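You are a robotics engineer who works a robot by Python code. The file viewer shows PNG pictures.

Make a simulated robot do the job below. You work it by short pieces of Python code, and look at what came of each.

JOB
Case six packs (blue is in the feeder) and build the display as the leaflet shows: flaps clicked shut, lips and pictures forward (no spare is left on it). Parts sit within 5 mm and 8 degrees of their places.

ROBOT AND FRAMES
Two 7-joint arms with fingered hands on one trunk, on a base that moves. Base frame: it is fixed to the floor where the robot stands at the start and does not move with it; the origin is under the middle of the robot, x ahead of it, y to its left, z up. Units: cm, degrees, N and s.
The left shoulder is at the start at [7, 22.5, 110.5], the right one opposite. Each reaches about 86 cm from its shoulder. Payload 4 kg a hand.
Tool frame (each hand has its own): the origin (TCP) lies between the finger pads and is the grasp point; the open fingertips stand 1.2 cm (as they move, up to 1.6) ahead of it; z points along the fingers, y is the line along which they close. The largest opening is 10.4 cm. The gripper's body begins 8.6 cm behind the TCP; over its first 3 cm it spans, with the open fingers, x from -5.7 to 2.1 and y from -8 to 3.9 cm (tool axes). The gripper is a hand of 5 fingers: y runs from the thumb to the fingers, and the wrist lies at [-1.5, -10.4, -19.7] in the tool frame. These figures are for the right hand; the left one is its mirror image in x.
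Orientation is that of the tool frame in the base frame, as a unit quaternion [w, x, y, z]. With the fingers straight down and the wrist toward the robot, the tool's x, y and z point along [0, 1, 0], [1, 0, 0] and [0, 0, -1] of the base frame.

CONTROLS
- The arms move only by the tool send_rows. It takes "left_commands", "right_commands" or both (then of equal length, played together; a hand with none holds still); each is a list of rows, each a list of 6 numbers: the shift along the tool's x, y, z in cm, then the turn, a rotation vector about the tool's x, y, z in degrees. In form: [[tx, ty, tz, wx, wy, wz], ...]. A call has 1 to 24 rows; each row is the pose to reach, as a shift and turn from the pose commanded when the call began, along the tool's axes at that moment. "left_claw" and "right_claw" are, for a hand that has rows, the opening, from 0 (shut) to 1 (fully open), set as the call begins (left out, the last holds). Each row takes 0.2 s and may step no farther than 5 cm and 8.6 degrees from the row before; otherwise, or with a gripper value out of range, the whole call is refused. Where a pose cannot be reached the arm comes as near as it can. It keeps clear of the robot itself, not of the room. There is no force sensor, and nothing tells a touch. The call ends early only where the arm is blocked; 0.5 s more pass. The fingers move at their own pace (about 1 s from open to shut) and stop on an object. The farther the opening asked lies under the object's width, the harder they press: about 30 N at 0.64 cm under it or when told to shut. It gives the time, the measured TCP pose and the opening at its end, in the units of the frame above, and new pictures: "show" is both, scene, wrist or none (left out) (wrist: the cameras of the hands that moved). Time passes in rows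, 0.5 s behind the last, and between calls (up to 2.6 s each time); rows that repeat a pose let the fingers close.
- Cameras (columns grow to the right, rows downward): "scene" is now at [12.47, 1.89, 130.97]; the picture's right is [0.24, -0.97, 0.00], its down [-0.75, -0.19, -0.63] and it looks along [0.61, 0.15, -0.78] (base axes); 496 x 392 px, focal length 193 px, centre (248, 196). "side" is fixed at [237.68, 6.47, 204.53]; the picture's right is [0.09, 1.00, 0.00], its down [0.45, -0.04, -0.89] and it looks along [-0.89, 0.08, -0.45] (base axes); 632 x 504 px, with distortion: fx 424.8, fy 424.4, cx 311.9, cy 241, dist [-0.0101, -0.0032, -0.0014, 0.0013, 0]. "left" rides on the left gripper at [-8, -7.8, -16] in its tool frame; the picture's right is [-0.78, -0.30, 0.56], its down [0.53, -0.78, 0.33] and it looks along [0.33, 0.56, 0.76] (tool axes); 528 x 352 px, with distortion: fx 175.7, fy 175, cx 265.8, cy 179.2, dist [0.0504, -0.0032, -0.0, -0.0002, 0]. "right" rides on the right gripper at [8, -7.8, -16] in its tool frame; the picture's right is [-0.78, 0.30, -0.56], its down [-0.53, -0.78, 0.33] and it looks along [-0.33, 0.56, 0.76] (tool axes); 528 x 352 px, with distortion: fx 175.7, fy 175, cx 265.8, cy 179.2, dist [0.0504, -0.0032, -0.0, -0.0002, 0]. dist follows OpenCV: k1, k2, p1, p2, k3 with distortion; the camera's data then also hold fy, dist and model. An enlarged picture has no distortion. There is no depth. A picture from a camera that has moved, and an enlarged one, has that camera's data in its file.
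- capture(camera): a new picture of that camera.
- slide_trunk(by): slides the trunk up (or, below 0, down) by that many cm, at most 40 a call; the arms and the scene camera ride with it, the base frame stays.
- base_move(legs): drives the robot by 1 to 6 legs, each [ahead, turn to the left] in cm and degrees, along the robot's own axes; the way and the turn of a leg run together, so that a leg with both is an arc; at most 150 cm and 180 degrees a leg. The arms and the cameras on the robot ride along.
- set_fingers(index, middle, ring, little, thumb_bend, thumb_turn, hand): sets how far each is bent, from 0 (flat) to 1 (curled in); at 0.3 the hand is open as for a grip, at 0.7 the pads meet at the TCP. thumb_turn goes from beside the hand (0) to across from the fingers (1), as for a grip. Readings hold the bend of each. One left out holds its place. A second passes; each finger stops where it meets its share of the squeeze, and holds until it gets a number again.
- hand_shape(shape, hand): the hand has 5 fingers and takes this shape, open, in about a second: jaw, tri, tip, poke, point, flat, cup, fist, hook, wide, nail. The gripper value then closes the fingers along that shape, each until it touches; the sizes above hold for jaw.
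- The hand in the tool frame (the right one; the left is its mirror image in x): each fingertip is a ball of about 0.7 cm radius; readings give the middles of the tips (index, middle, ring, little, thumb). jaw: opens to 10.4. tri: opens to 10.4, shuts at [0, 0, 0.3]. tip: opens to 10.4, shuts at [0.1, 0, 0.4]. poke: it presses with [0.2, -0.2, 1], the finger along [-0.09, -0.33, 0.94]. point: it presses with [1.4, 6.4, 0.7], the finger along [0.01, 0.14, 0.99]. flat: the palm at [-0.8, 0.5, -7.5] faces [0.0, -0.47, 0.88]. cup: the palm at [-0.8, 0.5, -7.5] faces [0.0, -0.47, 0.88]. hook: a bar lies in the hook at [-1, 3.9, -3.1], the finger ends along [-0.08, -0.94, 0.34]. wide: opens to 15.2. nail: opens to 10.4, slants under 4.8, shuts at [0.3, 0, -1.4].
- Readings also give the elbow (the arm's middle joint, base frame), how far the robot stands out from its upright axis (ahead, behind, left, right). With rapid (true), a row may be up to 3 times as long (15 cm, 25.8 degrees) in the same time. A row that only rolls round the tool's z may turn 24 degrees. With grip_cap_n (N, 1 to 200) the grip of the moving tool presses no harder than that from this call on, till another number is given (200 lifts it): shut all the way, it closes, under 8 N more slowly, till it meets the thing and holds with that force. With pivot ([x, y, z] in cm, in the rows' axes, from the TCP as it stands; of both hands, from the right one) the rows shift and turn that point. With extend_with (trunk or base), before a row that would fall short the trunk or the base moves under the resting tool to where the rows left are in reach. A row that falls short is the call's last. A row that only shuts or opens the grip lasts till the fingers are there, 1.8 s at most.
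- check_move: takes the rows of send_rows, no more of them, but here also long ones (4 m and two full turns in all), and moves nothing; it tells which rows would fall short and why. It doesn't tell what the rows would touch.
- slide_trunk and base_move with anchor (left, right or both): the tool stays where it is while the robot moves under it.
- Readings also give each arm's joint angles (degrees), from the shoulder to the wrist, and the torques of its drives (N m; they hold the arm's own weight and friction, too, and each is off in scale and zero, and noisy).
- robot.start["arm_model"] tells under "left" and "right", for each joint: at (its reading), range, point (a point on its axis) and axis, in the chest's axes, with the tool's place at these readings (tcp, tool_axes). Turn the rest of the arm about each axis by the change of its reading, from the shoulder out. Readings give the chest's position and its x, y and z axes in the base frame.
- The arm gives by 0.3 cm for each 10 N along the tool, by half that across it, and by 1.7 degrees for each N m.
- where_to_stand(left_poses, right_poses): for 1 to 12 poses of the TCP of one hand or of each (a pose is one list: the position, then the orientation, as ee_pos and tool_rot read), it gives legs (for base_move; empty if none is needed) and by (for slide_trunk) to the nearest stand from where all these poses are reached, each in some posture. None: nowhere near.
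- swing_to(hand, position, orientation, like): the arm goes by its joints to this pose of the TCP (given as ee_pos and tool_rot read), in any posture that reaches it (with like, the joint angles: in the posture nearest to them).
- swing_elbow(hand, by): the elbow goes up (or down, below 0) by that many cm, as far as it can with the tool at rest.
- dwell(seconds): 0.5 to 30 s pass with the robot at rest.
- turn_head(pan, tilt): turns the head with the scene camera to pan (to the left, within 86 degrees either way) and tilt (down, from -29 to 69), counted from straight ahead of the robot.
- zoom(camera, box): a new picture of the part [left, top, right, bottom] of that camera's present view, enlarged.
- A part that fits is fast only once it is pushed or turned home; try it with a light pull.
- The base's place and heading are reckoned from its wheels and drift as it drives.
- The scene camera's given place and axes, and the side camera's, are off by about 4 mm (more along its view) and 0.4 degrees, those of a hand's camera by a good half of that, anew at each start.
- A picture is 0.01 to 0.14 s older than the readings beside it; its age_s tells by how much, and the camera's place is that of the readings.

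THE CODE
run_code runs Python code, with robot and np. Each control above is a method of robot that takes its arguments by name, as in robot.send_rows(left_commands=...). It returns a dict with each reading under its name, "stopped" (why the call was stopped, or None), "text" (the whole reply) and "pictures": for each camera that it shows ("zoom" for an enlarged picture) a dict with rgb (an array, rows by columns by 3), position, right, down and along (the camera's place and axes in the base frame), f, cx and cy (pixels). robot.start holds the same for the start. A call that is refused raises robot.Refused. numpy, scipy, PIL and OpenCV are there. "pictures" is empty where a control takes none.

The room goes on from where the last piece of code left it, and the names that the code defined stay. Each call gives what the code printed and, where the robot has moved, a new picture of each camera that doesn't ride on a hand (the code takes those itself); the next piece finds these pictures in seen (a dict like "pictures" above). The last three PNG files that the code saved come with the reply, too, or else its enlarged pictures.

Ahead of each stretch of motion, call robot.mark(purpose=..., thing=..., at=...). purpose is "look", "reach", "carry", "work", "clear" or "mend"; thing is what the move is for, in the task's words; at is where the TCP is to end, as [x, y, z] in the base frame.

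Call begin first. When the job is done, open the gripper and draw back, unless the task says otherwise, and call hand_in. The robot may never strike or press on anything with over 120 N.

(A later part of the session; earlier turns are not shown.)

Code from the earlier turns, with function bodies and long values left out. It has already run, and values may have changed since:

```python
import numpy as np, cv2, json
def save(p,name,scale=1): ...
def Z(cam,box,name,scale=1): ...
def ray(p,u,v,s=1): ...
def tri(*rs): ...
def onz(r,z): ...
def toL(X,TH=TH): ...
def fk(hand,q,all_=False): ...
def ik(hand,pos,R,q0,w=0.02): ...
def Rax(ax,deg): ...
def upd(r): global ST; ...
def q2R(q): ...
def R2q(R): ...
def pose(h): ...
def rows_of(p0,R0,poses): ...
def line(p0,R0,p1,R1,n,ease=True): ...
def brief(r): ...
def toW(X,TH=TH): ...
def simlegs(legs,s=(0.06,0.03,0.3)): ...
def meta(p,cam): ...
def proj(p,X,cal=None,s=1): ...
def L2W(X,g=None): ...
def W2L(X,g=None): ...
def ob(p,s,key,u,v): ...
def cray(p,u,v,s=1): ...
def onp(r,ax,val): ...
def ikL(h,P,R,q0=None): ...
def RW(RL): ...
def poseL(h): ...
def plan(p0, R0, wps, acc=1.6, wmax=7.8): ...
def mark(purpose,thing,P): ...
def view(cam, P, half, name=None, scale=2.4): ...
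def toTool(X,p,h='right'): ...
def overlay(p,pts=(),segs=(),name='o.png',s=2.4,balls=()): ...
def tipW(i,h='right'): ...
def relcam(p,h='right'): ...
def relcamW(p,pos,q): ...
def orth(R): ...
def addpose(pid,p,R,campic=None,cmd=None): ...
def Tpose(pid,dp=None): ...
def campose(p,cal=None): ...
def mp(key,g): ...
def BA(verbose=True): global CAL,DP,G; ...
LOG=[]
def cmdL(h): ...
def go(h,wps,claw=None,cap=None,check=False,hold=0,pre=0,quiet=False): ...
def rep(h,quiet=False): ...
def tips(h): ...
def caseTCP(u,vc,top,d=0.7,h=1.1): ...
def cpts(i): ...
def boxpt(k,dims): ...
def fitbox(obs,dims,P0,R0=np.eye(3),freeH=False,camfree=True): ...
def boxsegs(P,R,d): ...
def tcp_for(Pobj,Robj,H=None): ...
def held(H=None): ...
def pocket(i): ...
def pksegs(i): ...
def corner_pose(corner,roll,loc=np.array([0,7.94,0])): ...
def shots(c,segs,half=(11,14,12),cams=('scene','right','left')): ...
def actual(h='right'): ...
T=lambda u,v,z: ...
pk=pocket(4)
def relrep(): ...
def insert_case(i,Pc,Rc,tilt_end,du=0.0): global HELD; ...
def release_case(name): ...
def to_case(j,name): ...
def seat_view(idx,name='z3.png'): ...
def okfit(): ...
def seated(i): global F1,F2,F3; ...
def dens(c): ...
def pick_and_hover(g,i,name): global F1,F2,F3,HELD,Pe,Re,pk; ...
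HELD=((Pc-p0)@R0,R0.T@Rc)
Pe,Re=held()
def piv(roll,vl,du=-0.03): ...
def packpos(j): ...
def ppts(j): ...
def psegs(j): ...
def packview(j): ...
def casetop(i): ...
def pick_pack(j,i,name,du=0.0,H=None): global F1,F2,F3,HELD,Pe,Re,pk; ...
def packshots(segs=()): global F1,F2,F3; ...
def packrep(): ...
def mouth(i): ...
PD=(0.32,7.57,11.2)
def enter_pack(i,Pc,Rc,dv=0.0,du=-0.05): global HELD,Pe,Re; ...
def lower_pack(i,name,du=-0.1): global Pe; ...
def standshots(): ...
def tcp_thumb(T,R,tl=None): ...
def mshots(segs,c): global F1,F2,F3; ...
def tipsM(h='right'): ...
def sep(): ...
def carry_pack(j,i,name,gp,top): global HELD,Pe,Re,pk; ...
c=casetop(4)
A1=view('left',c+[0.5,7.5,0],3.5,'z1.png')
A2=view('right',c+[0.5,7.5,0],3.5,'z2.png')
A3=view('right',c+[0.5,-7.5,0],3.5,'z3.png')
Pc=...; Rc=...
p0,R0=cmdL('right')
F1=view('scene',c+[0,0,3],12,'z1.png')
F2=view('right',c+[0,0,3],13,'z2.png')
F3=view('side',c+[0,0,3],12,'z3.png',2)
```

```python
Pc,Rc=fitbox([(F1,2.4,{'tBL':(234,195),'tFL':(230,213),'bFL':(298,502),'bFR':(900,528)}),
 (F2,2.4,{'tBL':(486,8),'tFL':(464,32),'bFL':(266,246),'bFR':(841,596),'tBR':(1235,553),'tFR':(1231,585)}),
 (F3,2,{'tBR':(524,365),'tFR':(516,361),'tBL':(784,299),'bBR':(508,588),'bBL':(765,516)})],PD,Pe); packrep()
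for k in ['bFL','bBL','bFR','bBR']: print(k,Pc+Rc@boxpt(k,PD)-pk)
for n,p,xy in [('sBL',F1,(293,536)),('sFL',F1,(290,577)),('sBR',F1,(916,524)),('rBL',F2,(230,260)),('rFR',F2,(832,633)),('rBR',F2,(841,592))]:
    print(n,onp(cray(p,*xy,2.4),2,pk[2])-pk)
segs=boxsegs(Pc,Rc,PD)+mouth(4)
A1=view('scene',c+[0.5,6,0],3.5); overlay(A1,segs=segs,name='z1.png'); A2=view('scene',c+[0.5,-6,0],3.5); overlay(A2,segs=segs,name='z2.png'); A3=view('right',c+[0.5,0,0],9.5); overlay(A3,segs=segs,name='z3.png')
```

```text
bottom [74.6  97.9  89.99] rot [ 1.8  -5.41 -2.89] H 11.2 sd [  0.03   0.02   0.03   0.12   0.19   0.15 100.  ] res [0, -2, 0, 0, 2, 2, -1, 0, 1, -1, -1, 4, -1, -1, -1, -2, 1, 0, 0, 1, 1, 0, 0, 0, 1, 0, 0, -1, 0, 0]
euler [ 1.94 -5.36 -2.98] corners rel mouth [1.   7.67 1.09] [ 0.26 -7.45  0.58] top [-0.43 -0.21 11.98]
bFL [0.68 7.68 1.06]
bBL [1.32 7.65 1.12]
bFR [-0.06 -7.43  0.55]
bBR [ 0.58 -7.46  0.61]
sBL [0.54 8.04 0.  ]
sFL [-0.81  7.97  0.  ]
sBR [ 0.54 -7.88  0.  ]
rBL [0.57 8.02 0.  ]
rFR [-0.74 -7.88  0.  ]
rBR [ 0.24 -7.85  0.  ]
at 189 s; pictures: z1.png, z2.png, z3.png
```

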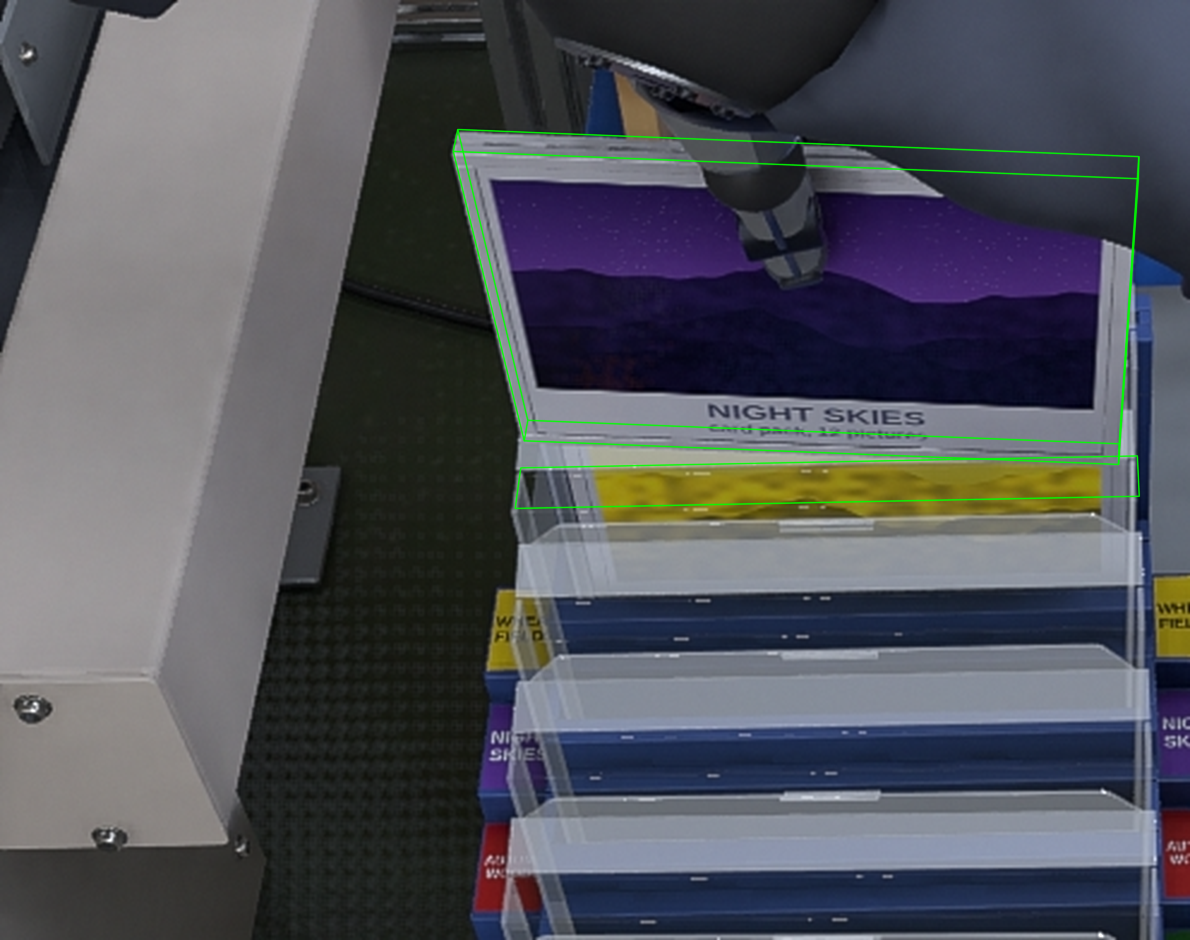

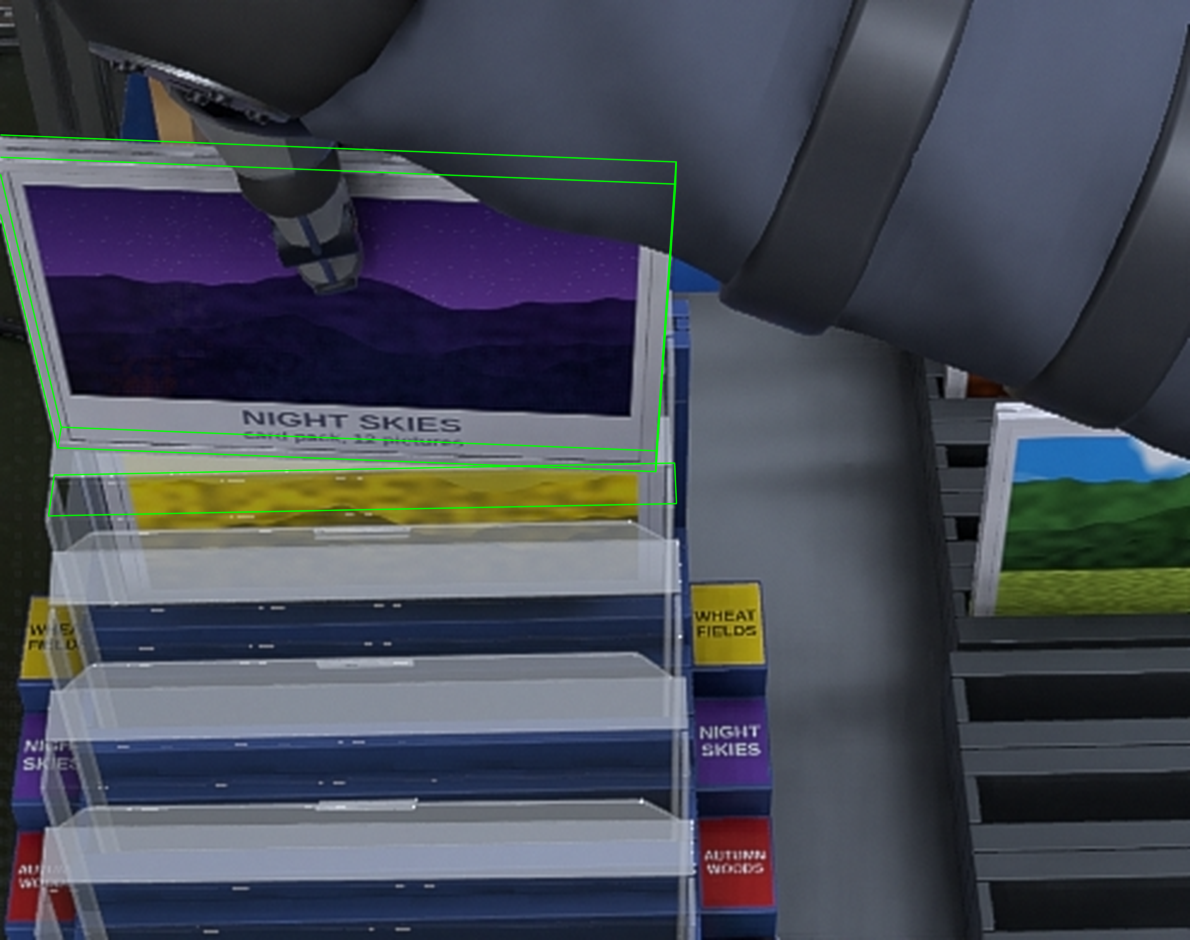

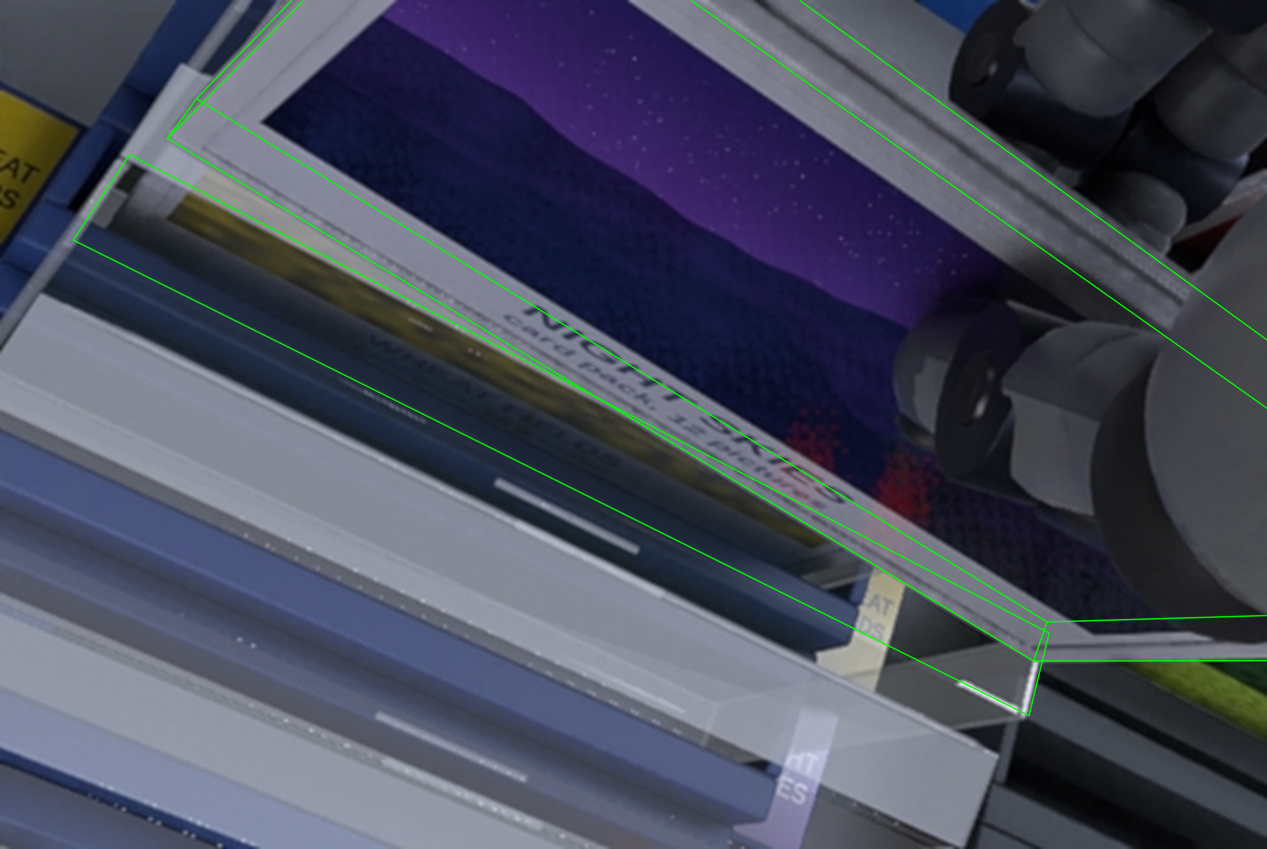

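```python
def align(i,Pc,Rc,du,dv,dz,speed=0.4,Robj=np.eye(3)):
    global HELD,Pe,Re
    p0,R0=cmdL('right'); HELD=((Pc-p0)@R0,R0.T@Rc)
    P1,R1=tcp_for(casetop(i)+[du,dv,dz],Robj)
    if go('right',[(P1,R1,speed)],check=True): go('right',[(P1,R1,speed)],hold=1)
    Pe,Re=held()
def mouthshots(i,du=0,dv=0,ov=True):
    global F1,F2,F3
    c=casetop(i); F1=view('scene',c+[0,0,3],12); F2=view('right',c+[0,0,3],13); F3=view('side',c+[0,0,3],12)
    segs=[s for s in boxsegs(Pe,Re,PD)]+[(a+[du,dv,0],b+[du,dv,0]) for a,b in mouth(i)] if ov else []
    overlay(F1,segs=segs,name='z1.png'); overlay(F2,segs=segs,name='z2.png'); overlay(F3,segs=segs,name='z3.png',s=2)
mark('carry','purple pack',casetop(4)+[0,0,1.9])
align(4,Pc,Rc,-0.14,0.06,0.6); mouthshots(4,ov=False)
```

```text
6 rows; every row is in reach
t=191.2 right cmd [73.95 97.81 99.28] err [ 0.25  0.05 -0.27 -0.22  0.04  0.08] gap 0.21 q [68, 4, -69, 86, 31, -94, 64] chest 123.15
at 191 s; pictures: scene, side, z1.png, z2.png, z3.png
```

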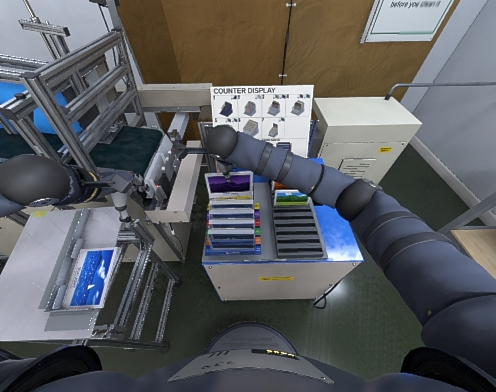

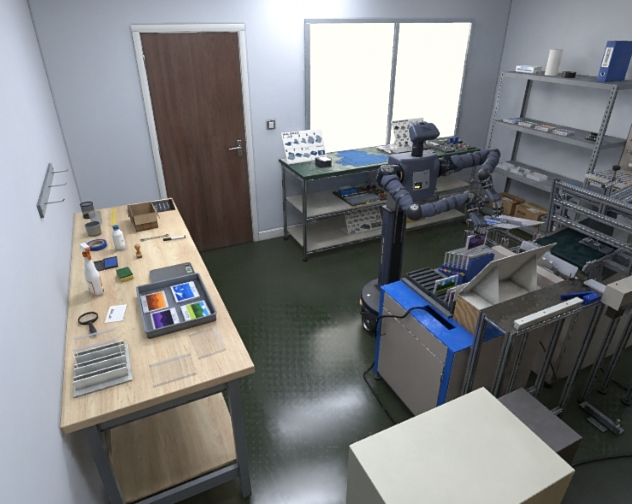

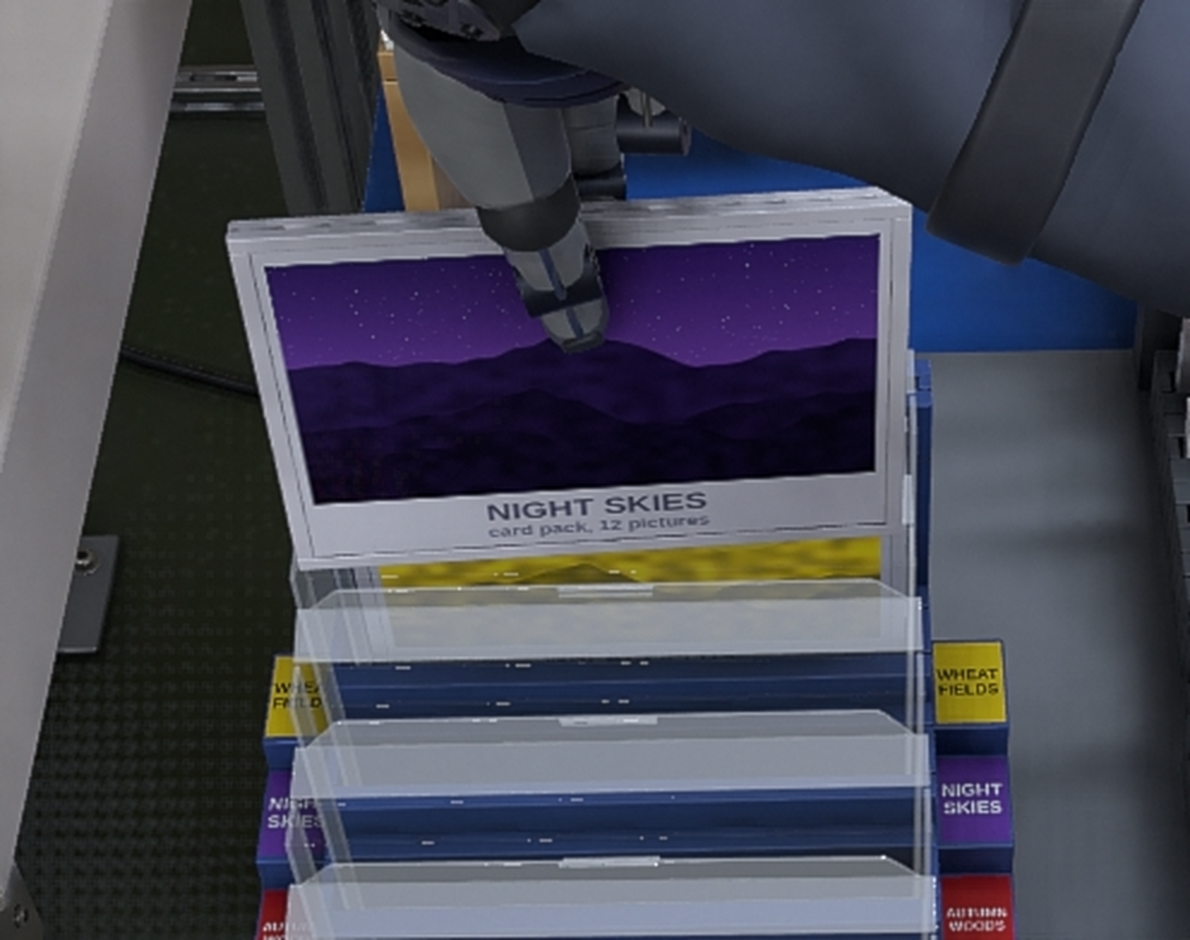

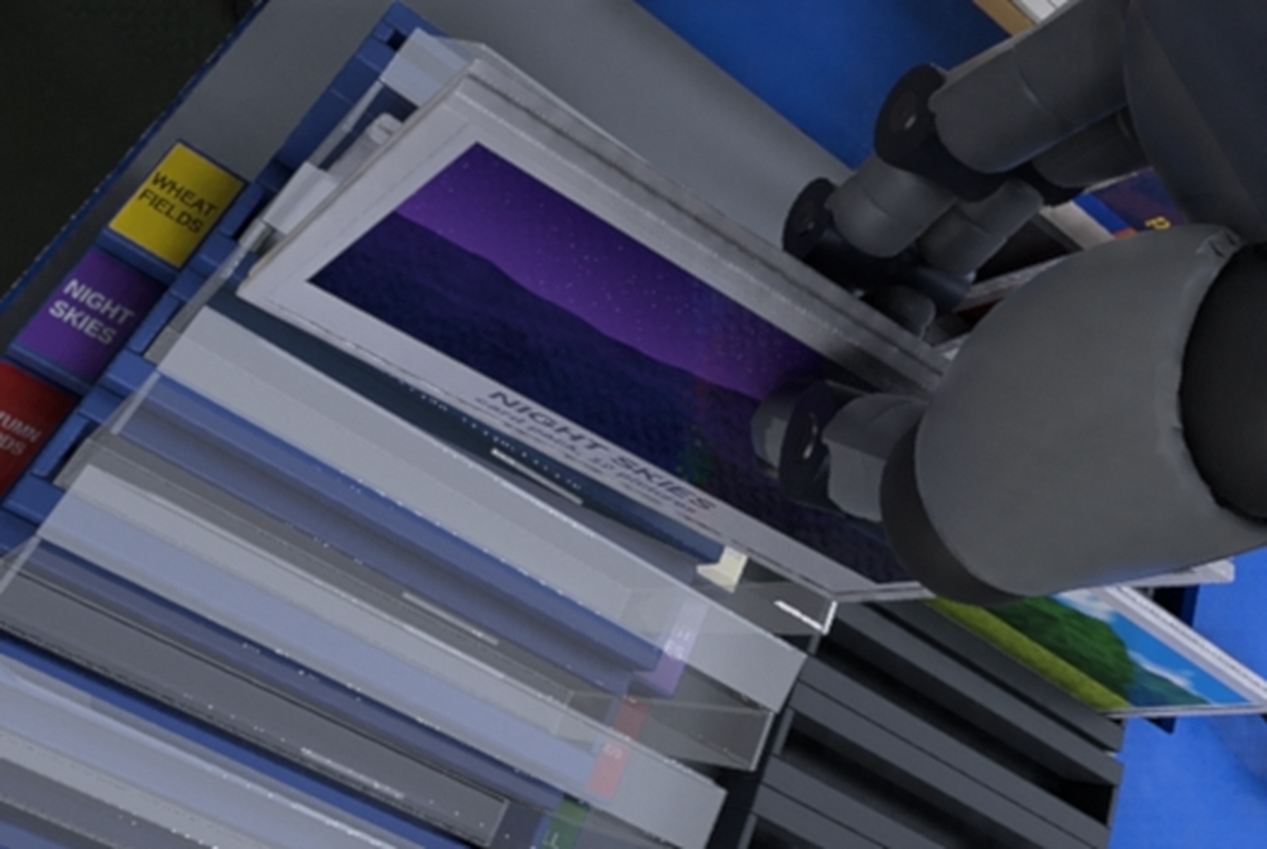

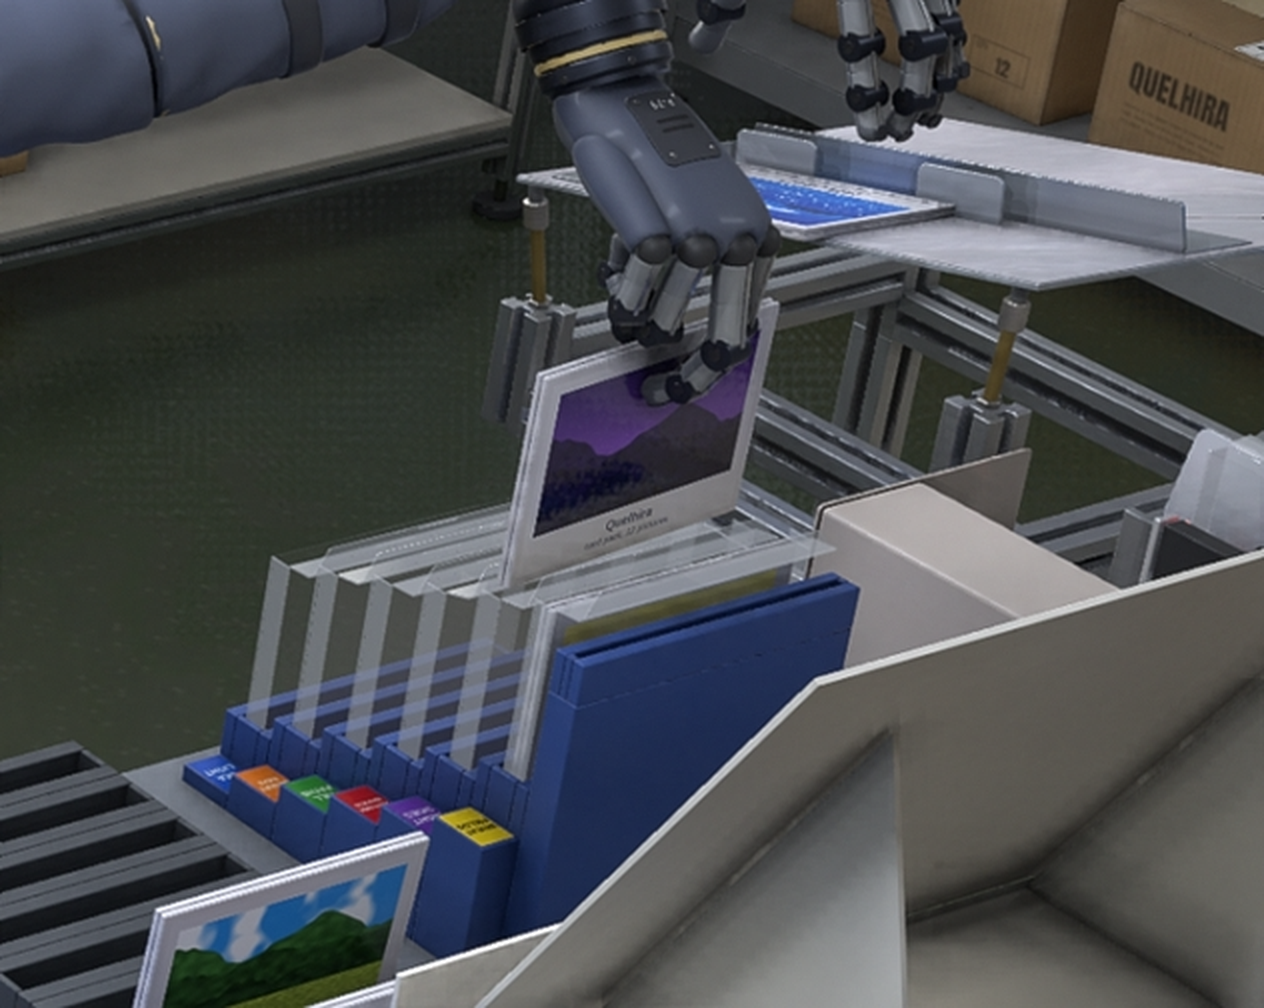

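```python
Pc,Rc=fitbox([(F1,2.4,{'tBL':(229,221),'tFL':(226,239),'bFL':(300,570),'bFR':(903,534),'tFR':(911,204)}),
 (F2,2.4,{'tBL':(478,58),'tFL':(456,83),'bFL':(237,294),'bFR':(836,603),'tFR':(1232,581)}),
 (F3,2,{'tBR':(544,377),'tFR':(536,372),'tBL':(778,302),'bBR':(508,589),'bBL':(736,506)})],PD,Pe); packrep()
for k in ['bFL','bBL','bFR','bBR']: print(k,Pc+Rc@boxpt(k,PD)-pk)
print(sep())
```

```text
bottom [73.63 97.85 89.75] rot [0.86 1.46 3.79] H 11.2 sd [  0.03   0.02   0.03   0.11   0.17   0.14 100.  ] res [0, -1, 1, 0, 0, 0, -1, 0, 1, 0, 0, -2, 0, 4, 0, -1, 0, -1, 0, 1, 2, 0, 0, 0, 0, 0, -1, -1, -2, 1]
euler [0.9  1.43 3.8 ] corners rel mouth [-0.84  7.61  0.71] [ 0.16 -7.5   0.47] top [-0.05 -0.1  11.78]
bFL [-1.16  7.59  0.72]
bBL [-0.52  7.63  0.7 ]
bFR [-0.16 -7.52  0.48]
bBR [ 0.48 -7.47  0.46]
(np.float64(1.9), [[0.78, 0.75, 0.38], [-0.8, 0.9, 0.31], [-0.08, -1.08, 0.2]])
at 191 s; pictures: none, as the robot has not moved
```

```python
align(4,Pc,Rc,-0.13,0.08,0.55,Robj=Rax('x',1.6)); print(sep()); mouthshots(4,ov=False)
```

```text
4 rows; every row is in reach
t=192.3 right cmd [73.92 97.7  99.25] err [ 0.22  0.24 -0.12 -0.02  0.24  0.18] gap 0.21 q [67, 3, -69, 87, 29, -96, 68] chest 123.16
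(np.float64(1.66), [[0.78, 0.75, 0.38], [-0.81, 0.67, 0.26], [-0.14, -0.95, 0.28]])
at 192 s; pictures: scene, side, z1.png, z2.png, z3.png
```

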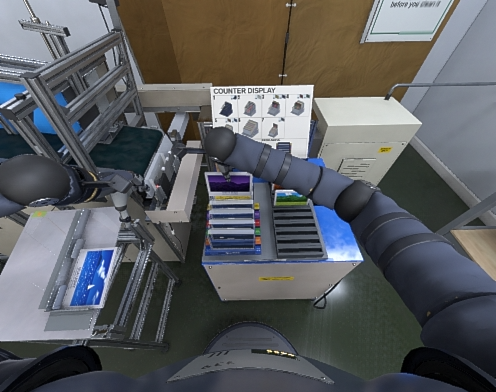

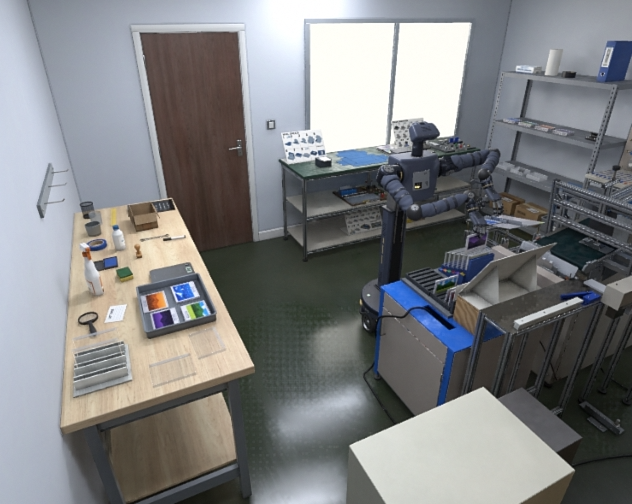

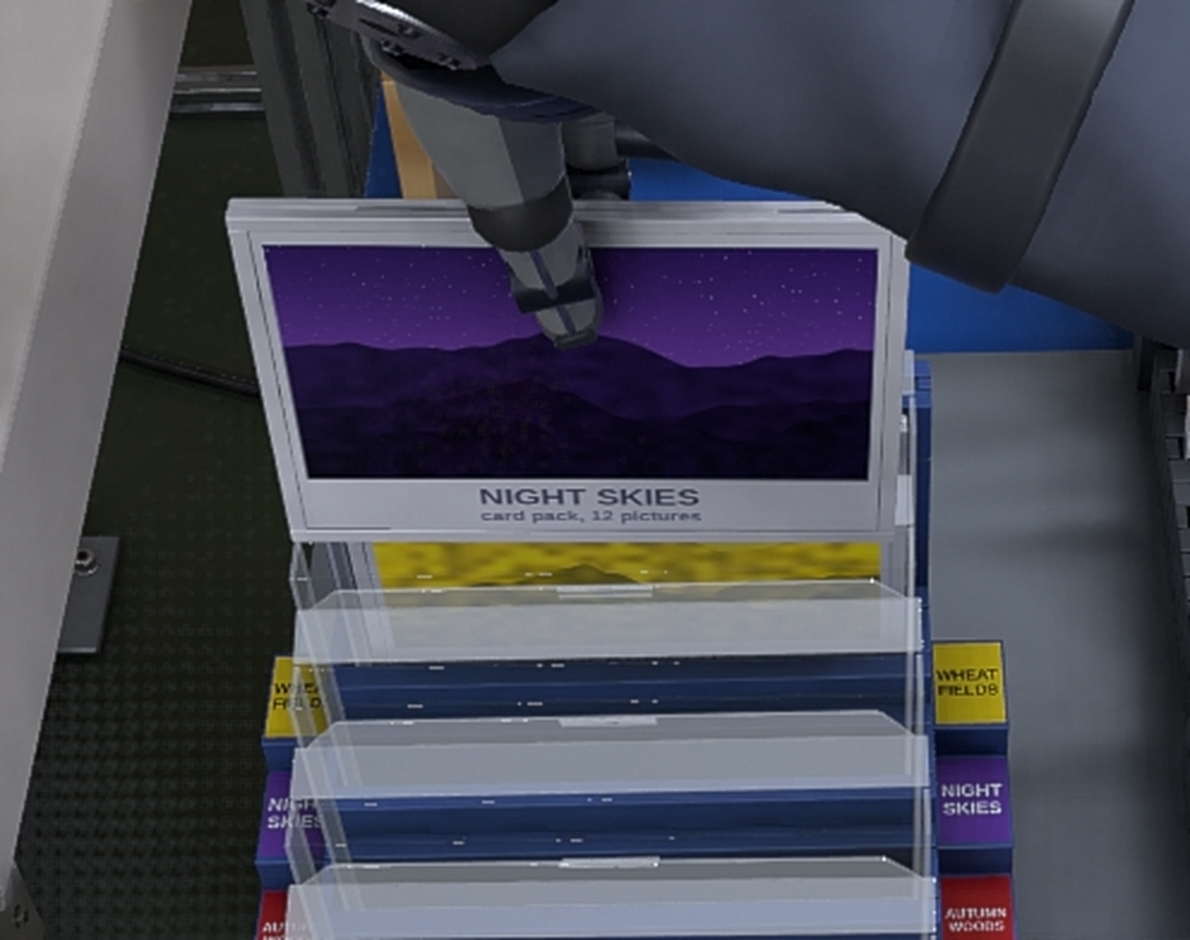

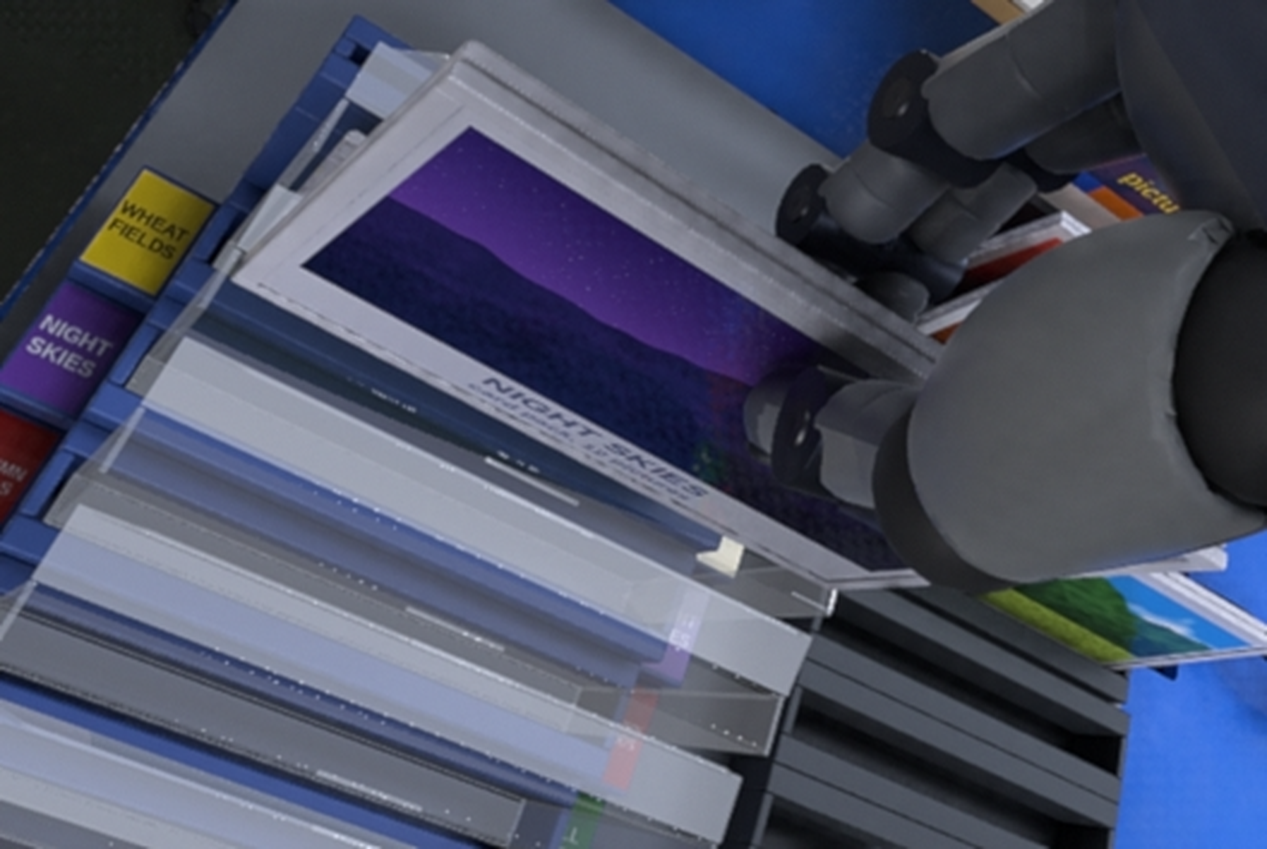

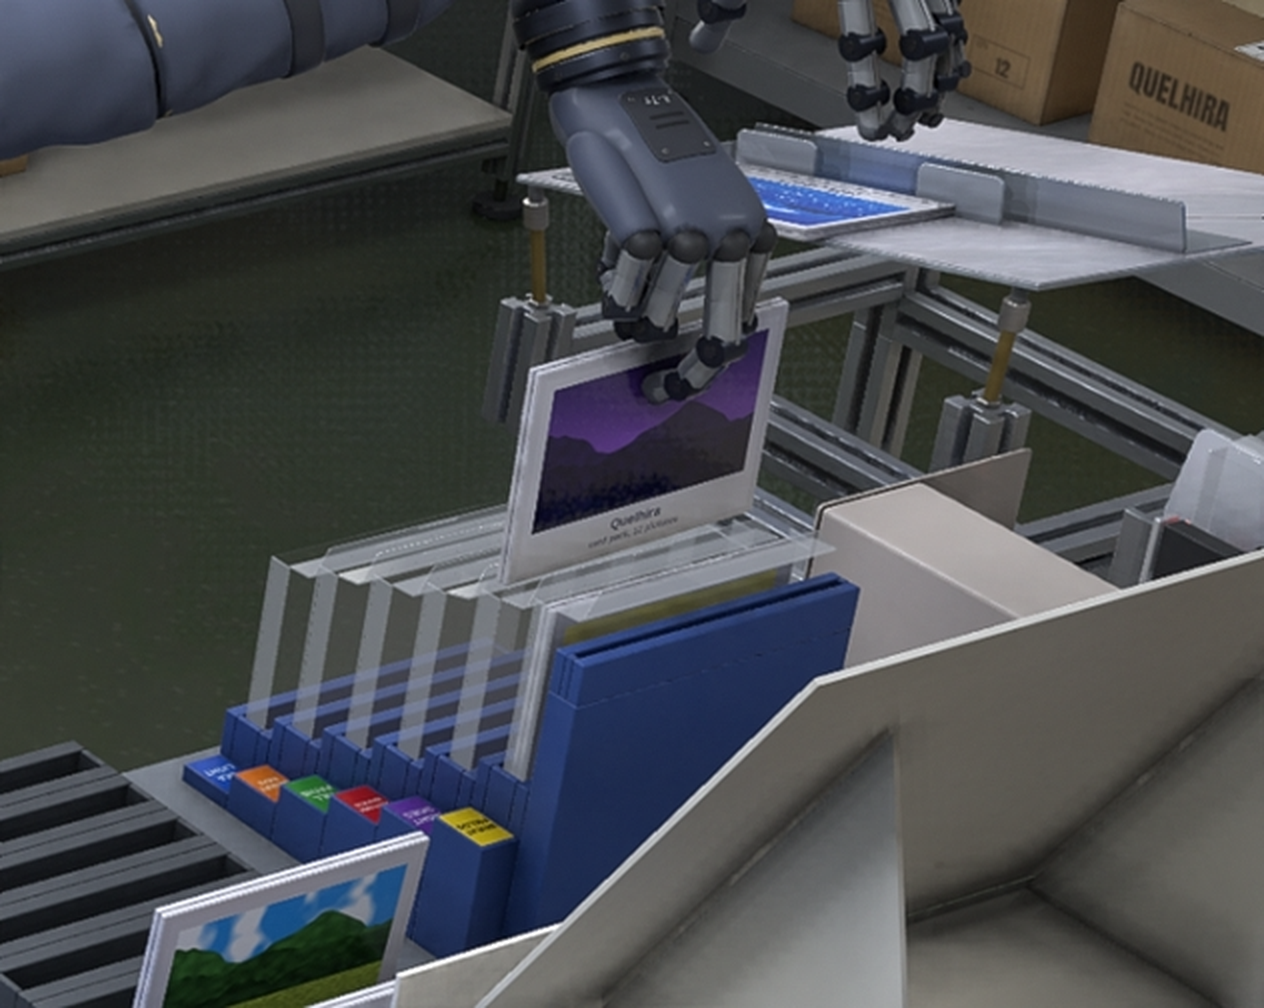

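```python
Pc,Rc=fitbox([(F1,2.4,{'tBL':(229,199),'tFL':(226,217),'bFL':(293,541),'bFR':(895,541)}),
 (F2,2.4,{'tBL':(469,40),'tFL':(448,65),'bFL':(231,279),'bFR':(831,590),'tFR':(1225,569)}),
 (F3,2,{'tBR':(537,371),'tFR':(529,366),'tBL':(787,300),'bBR':(506,586),'bBL':(750,508)})],PD,Pe); packrep()
for k in ['bFL','bBL','bFR','bBR']: print(k,Pc+Rc@boxpt(k,PD)-pk)
```

```text
bottom [73.9  98.01 89.9 ] rot [ 1.7  -0.02  0.  ] H 11.2 sd [  0.03   0.02   0.03   0.11   0.17   0.15 100.  ] res [0, -1, 0, 0, 0, 0, -1, 0, 0, -2, -1, 4, 0, 0, 0, -1, 1, 0, 1, 1, 0, 0, 0, 0, -1, -1, -1, 1]
euler [ 1.7  -0.02  0.  ] corners rel mouth [-0.07  7.79  0.96] [-0.07 -7.35  0.51] top [-0.07 -0.11 11.93]
bFL [-0.39  7.79  0.96]
bBL [0.25 7.79 0.96]
bFR [-0.39 -7.35  0.51]
bBR [ 0.25 -7.35  0.51]
at 192 s; pictures: none, as the robot has not moved
```

```python
def enter2(i,Pc,Rc,du,dv,roll=1.2):
    global HELD,Pe,Re
    p0,R0=cmdL('right'); HELD=((Pc-p0)@R0,R0.T@Rc); pk=casetop(i)+[du,dv,0]
    z0=Pc[2]-pk[2]
    P1,R1=tcp_for(pk+[0,0,min(0.45,z0-0.1)],Rax('x',roll)); P2,R2=tcp_for(pk+[0,0,-0.8],Rax('x',roll*0.3))
    go('right',[(P1,R1,0.25),(P2,R2,0.4)]); print(sep())
    Pe,Re=held(); segs=boxsegs(Pe,Re,PD)
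    for cam,h,n in(('scene',12,'z1.png'),('right',13,'z2.png')): overlay(view(cam,Pe+[0,0,2.5],h),segs=segs,name=n)
enter2(4,Pc,Rc,-0.14,0.04)
```

```text
t=193.8 right cmd [73.85 97.74 97.72] err [ 0.21  0.08 -0.14 -0.24  0.28  0.27] gap 0.21 q [66, 3, -71, 86, 28, -95, 68] chest 123.16
(np.float64(1.66), [[0.78, 0.75, 0.38], [-0.81, 0.67, 0.26], [-0.14, -0.95, 0.28]])
at 194 s; pictures: scene, side, z1.png, z2.png
```

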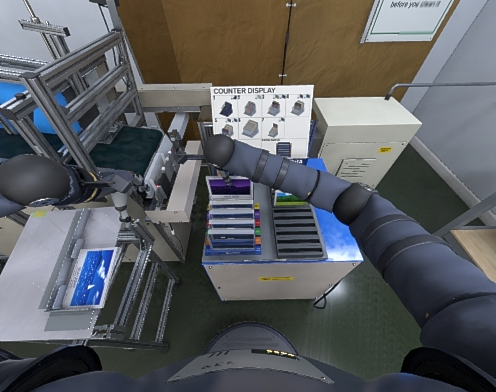

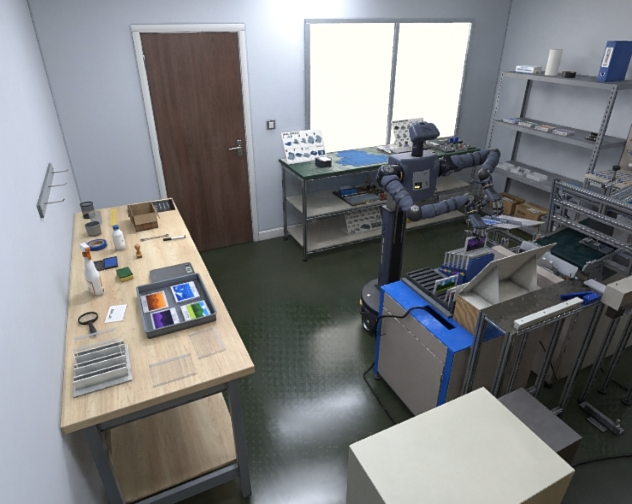

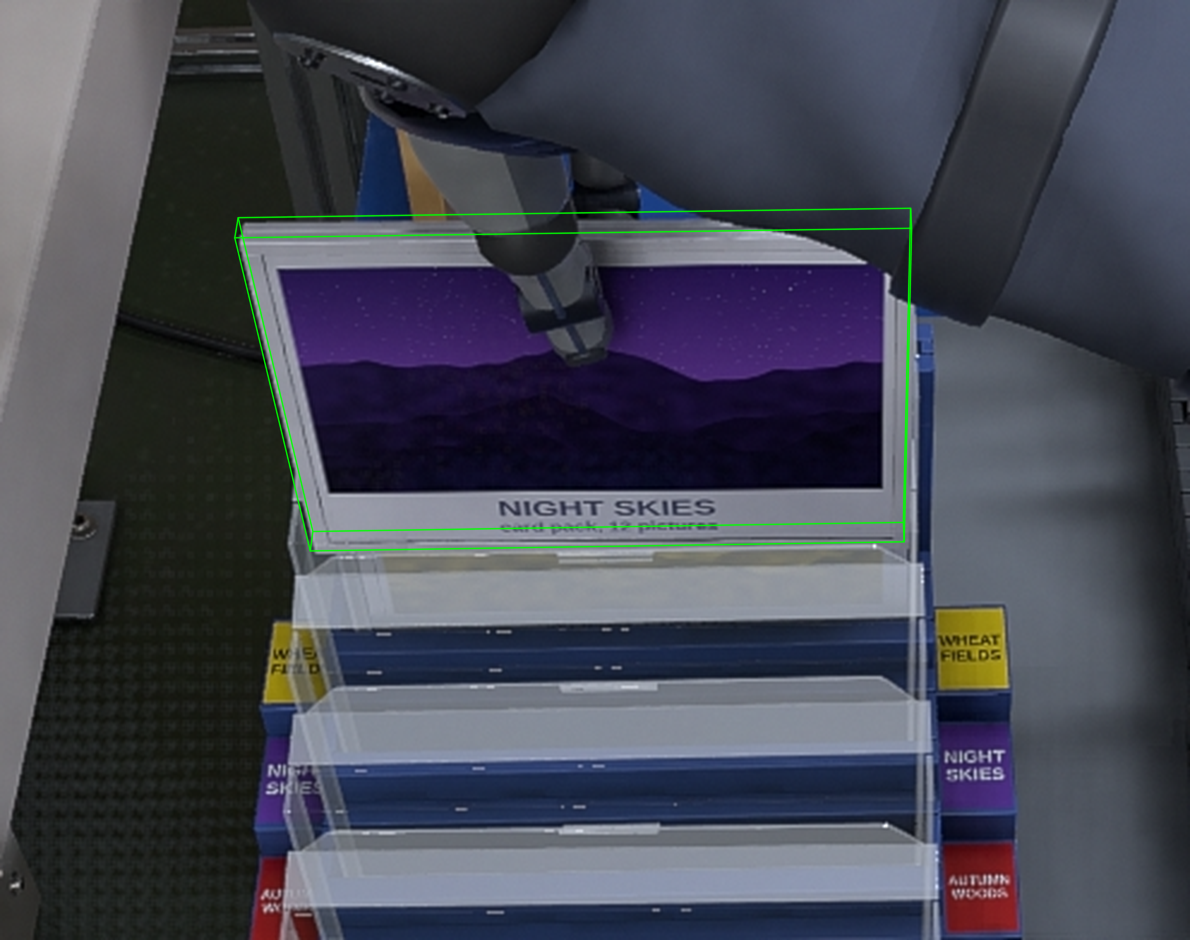

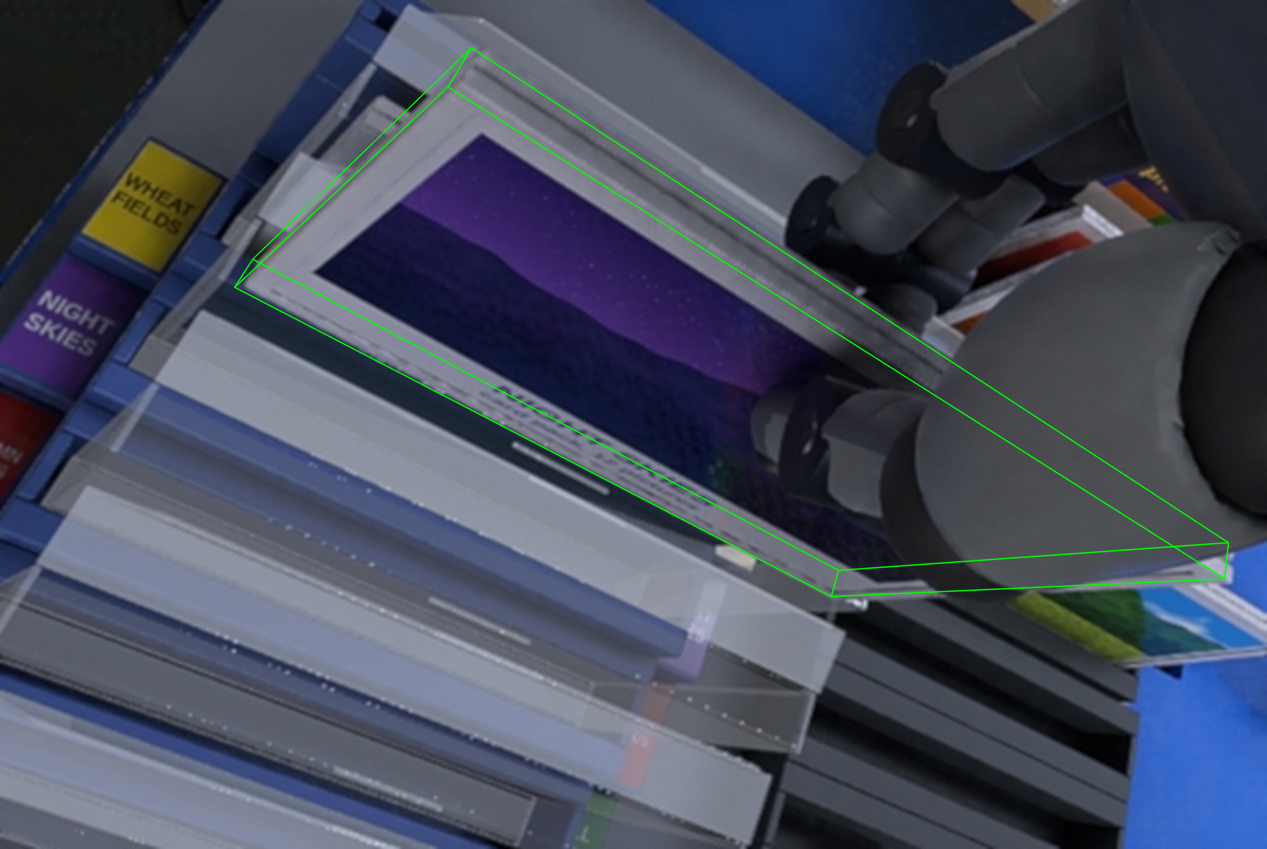

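```python
def lower2(i,name,du=-0.05,dv=0,zt=2.1):
    p0,R0=cmdL('right'); p1=np.array([p0[0]+du,p0[1]+dv,casetop(i)[2]+zt])
    go('right',[(p1,R0,1.3)])
    if LOG[-1][2][2]>0.15: print('load!'); return False
    mark('clear',name,p1+[0,0,3])
    go('right',[(p1+[0,0,3.0],R0,1.0)],claw=0.115,pre=3)
    return True
lower2(4,'purple pack',dv=0.05); standshots()
```

```text
t=195.4 right cmd [73.8  97.79 91.26] err [ 0.27  0.19 -0.22 -0.24  0.28  0.27] gap 0.3 q [61, 3, -75, 82, 23, -89, 70] chest 123.14
t=197.8 right cmd [73.8  97.79 94.26] err [ 0.31  0.19 -0.11 -0.08  0.25  0.02] gap 1.13 q [63, 3, -73, 84, 25, -92, 69] chest 123.14
at 198 s; pictures: scene, side, z1.png, z2.png, z3.png
```

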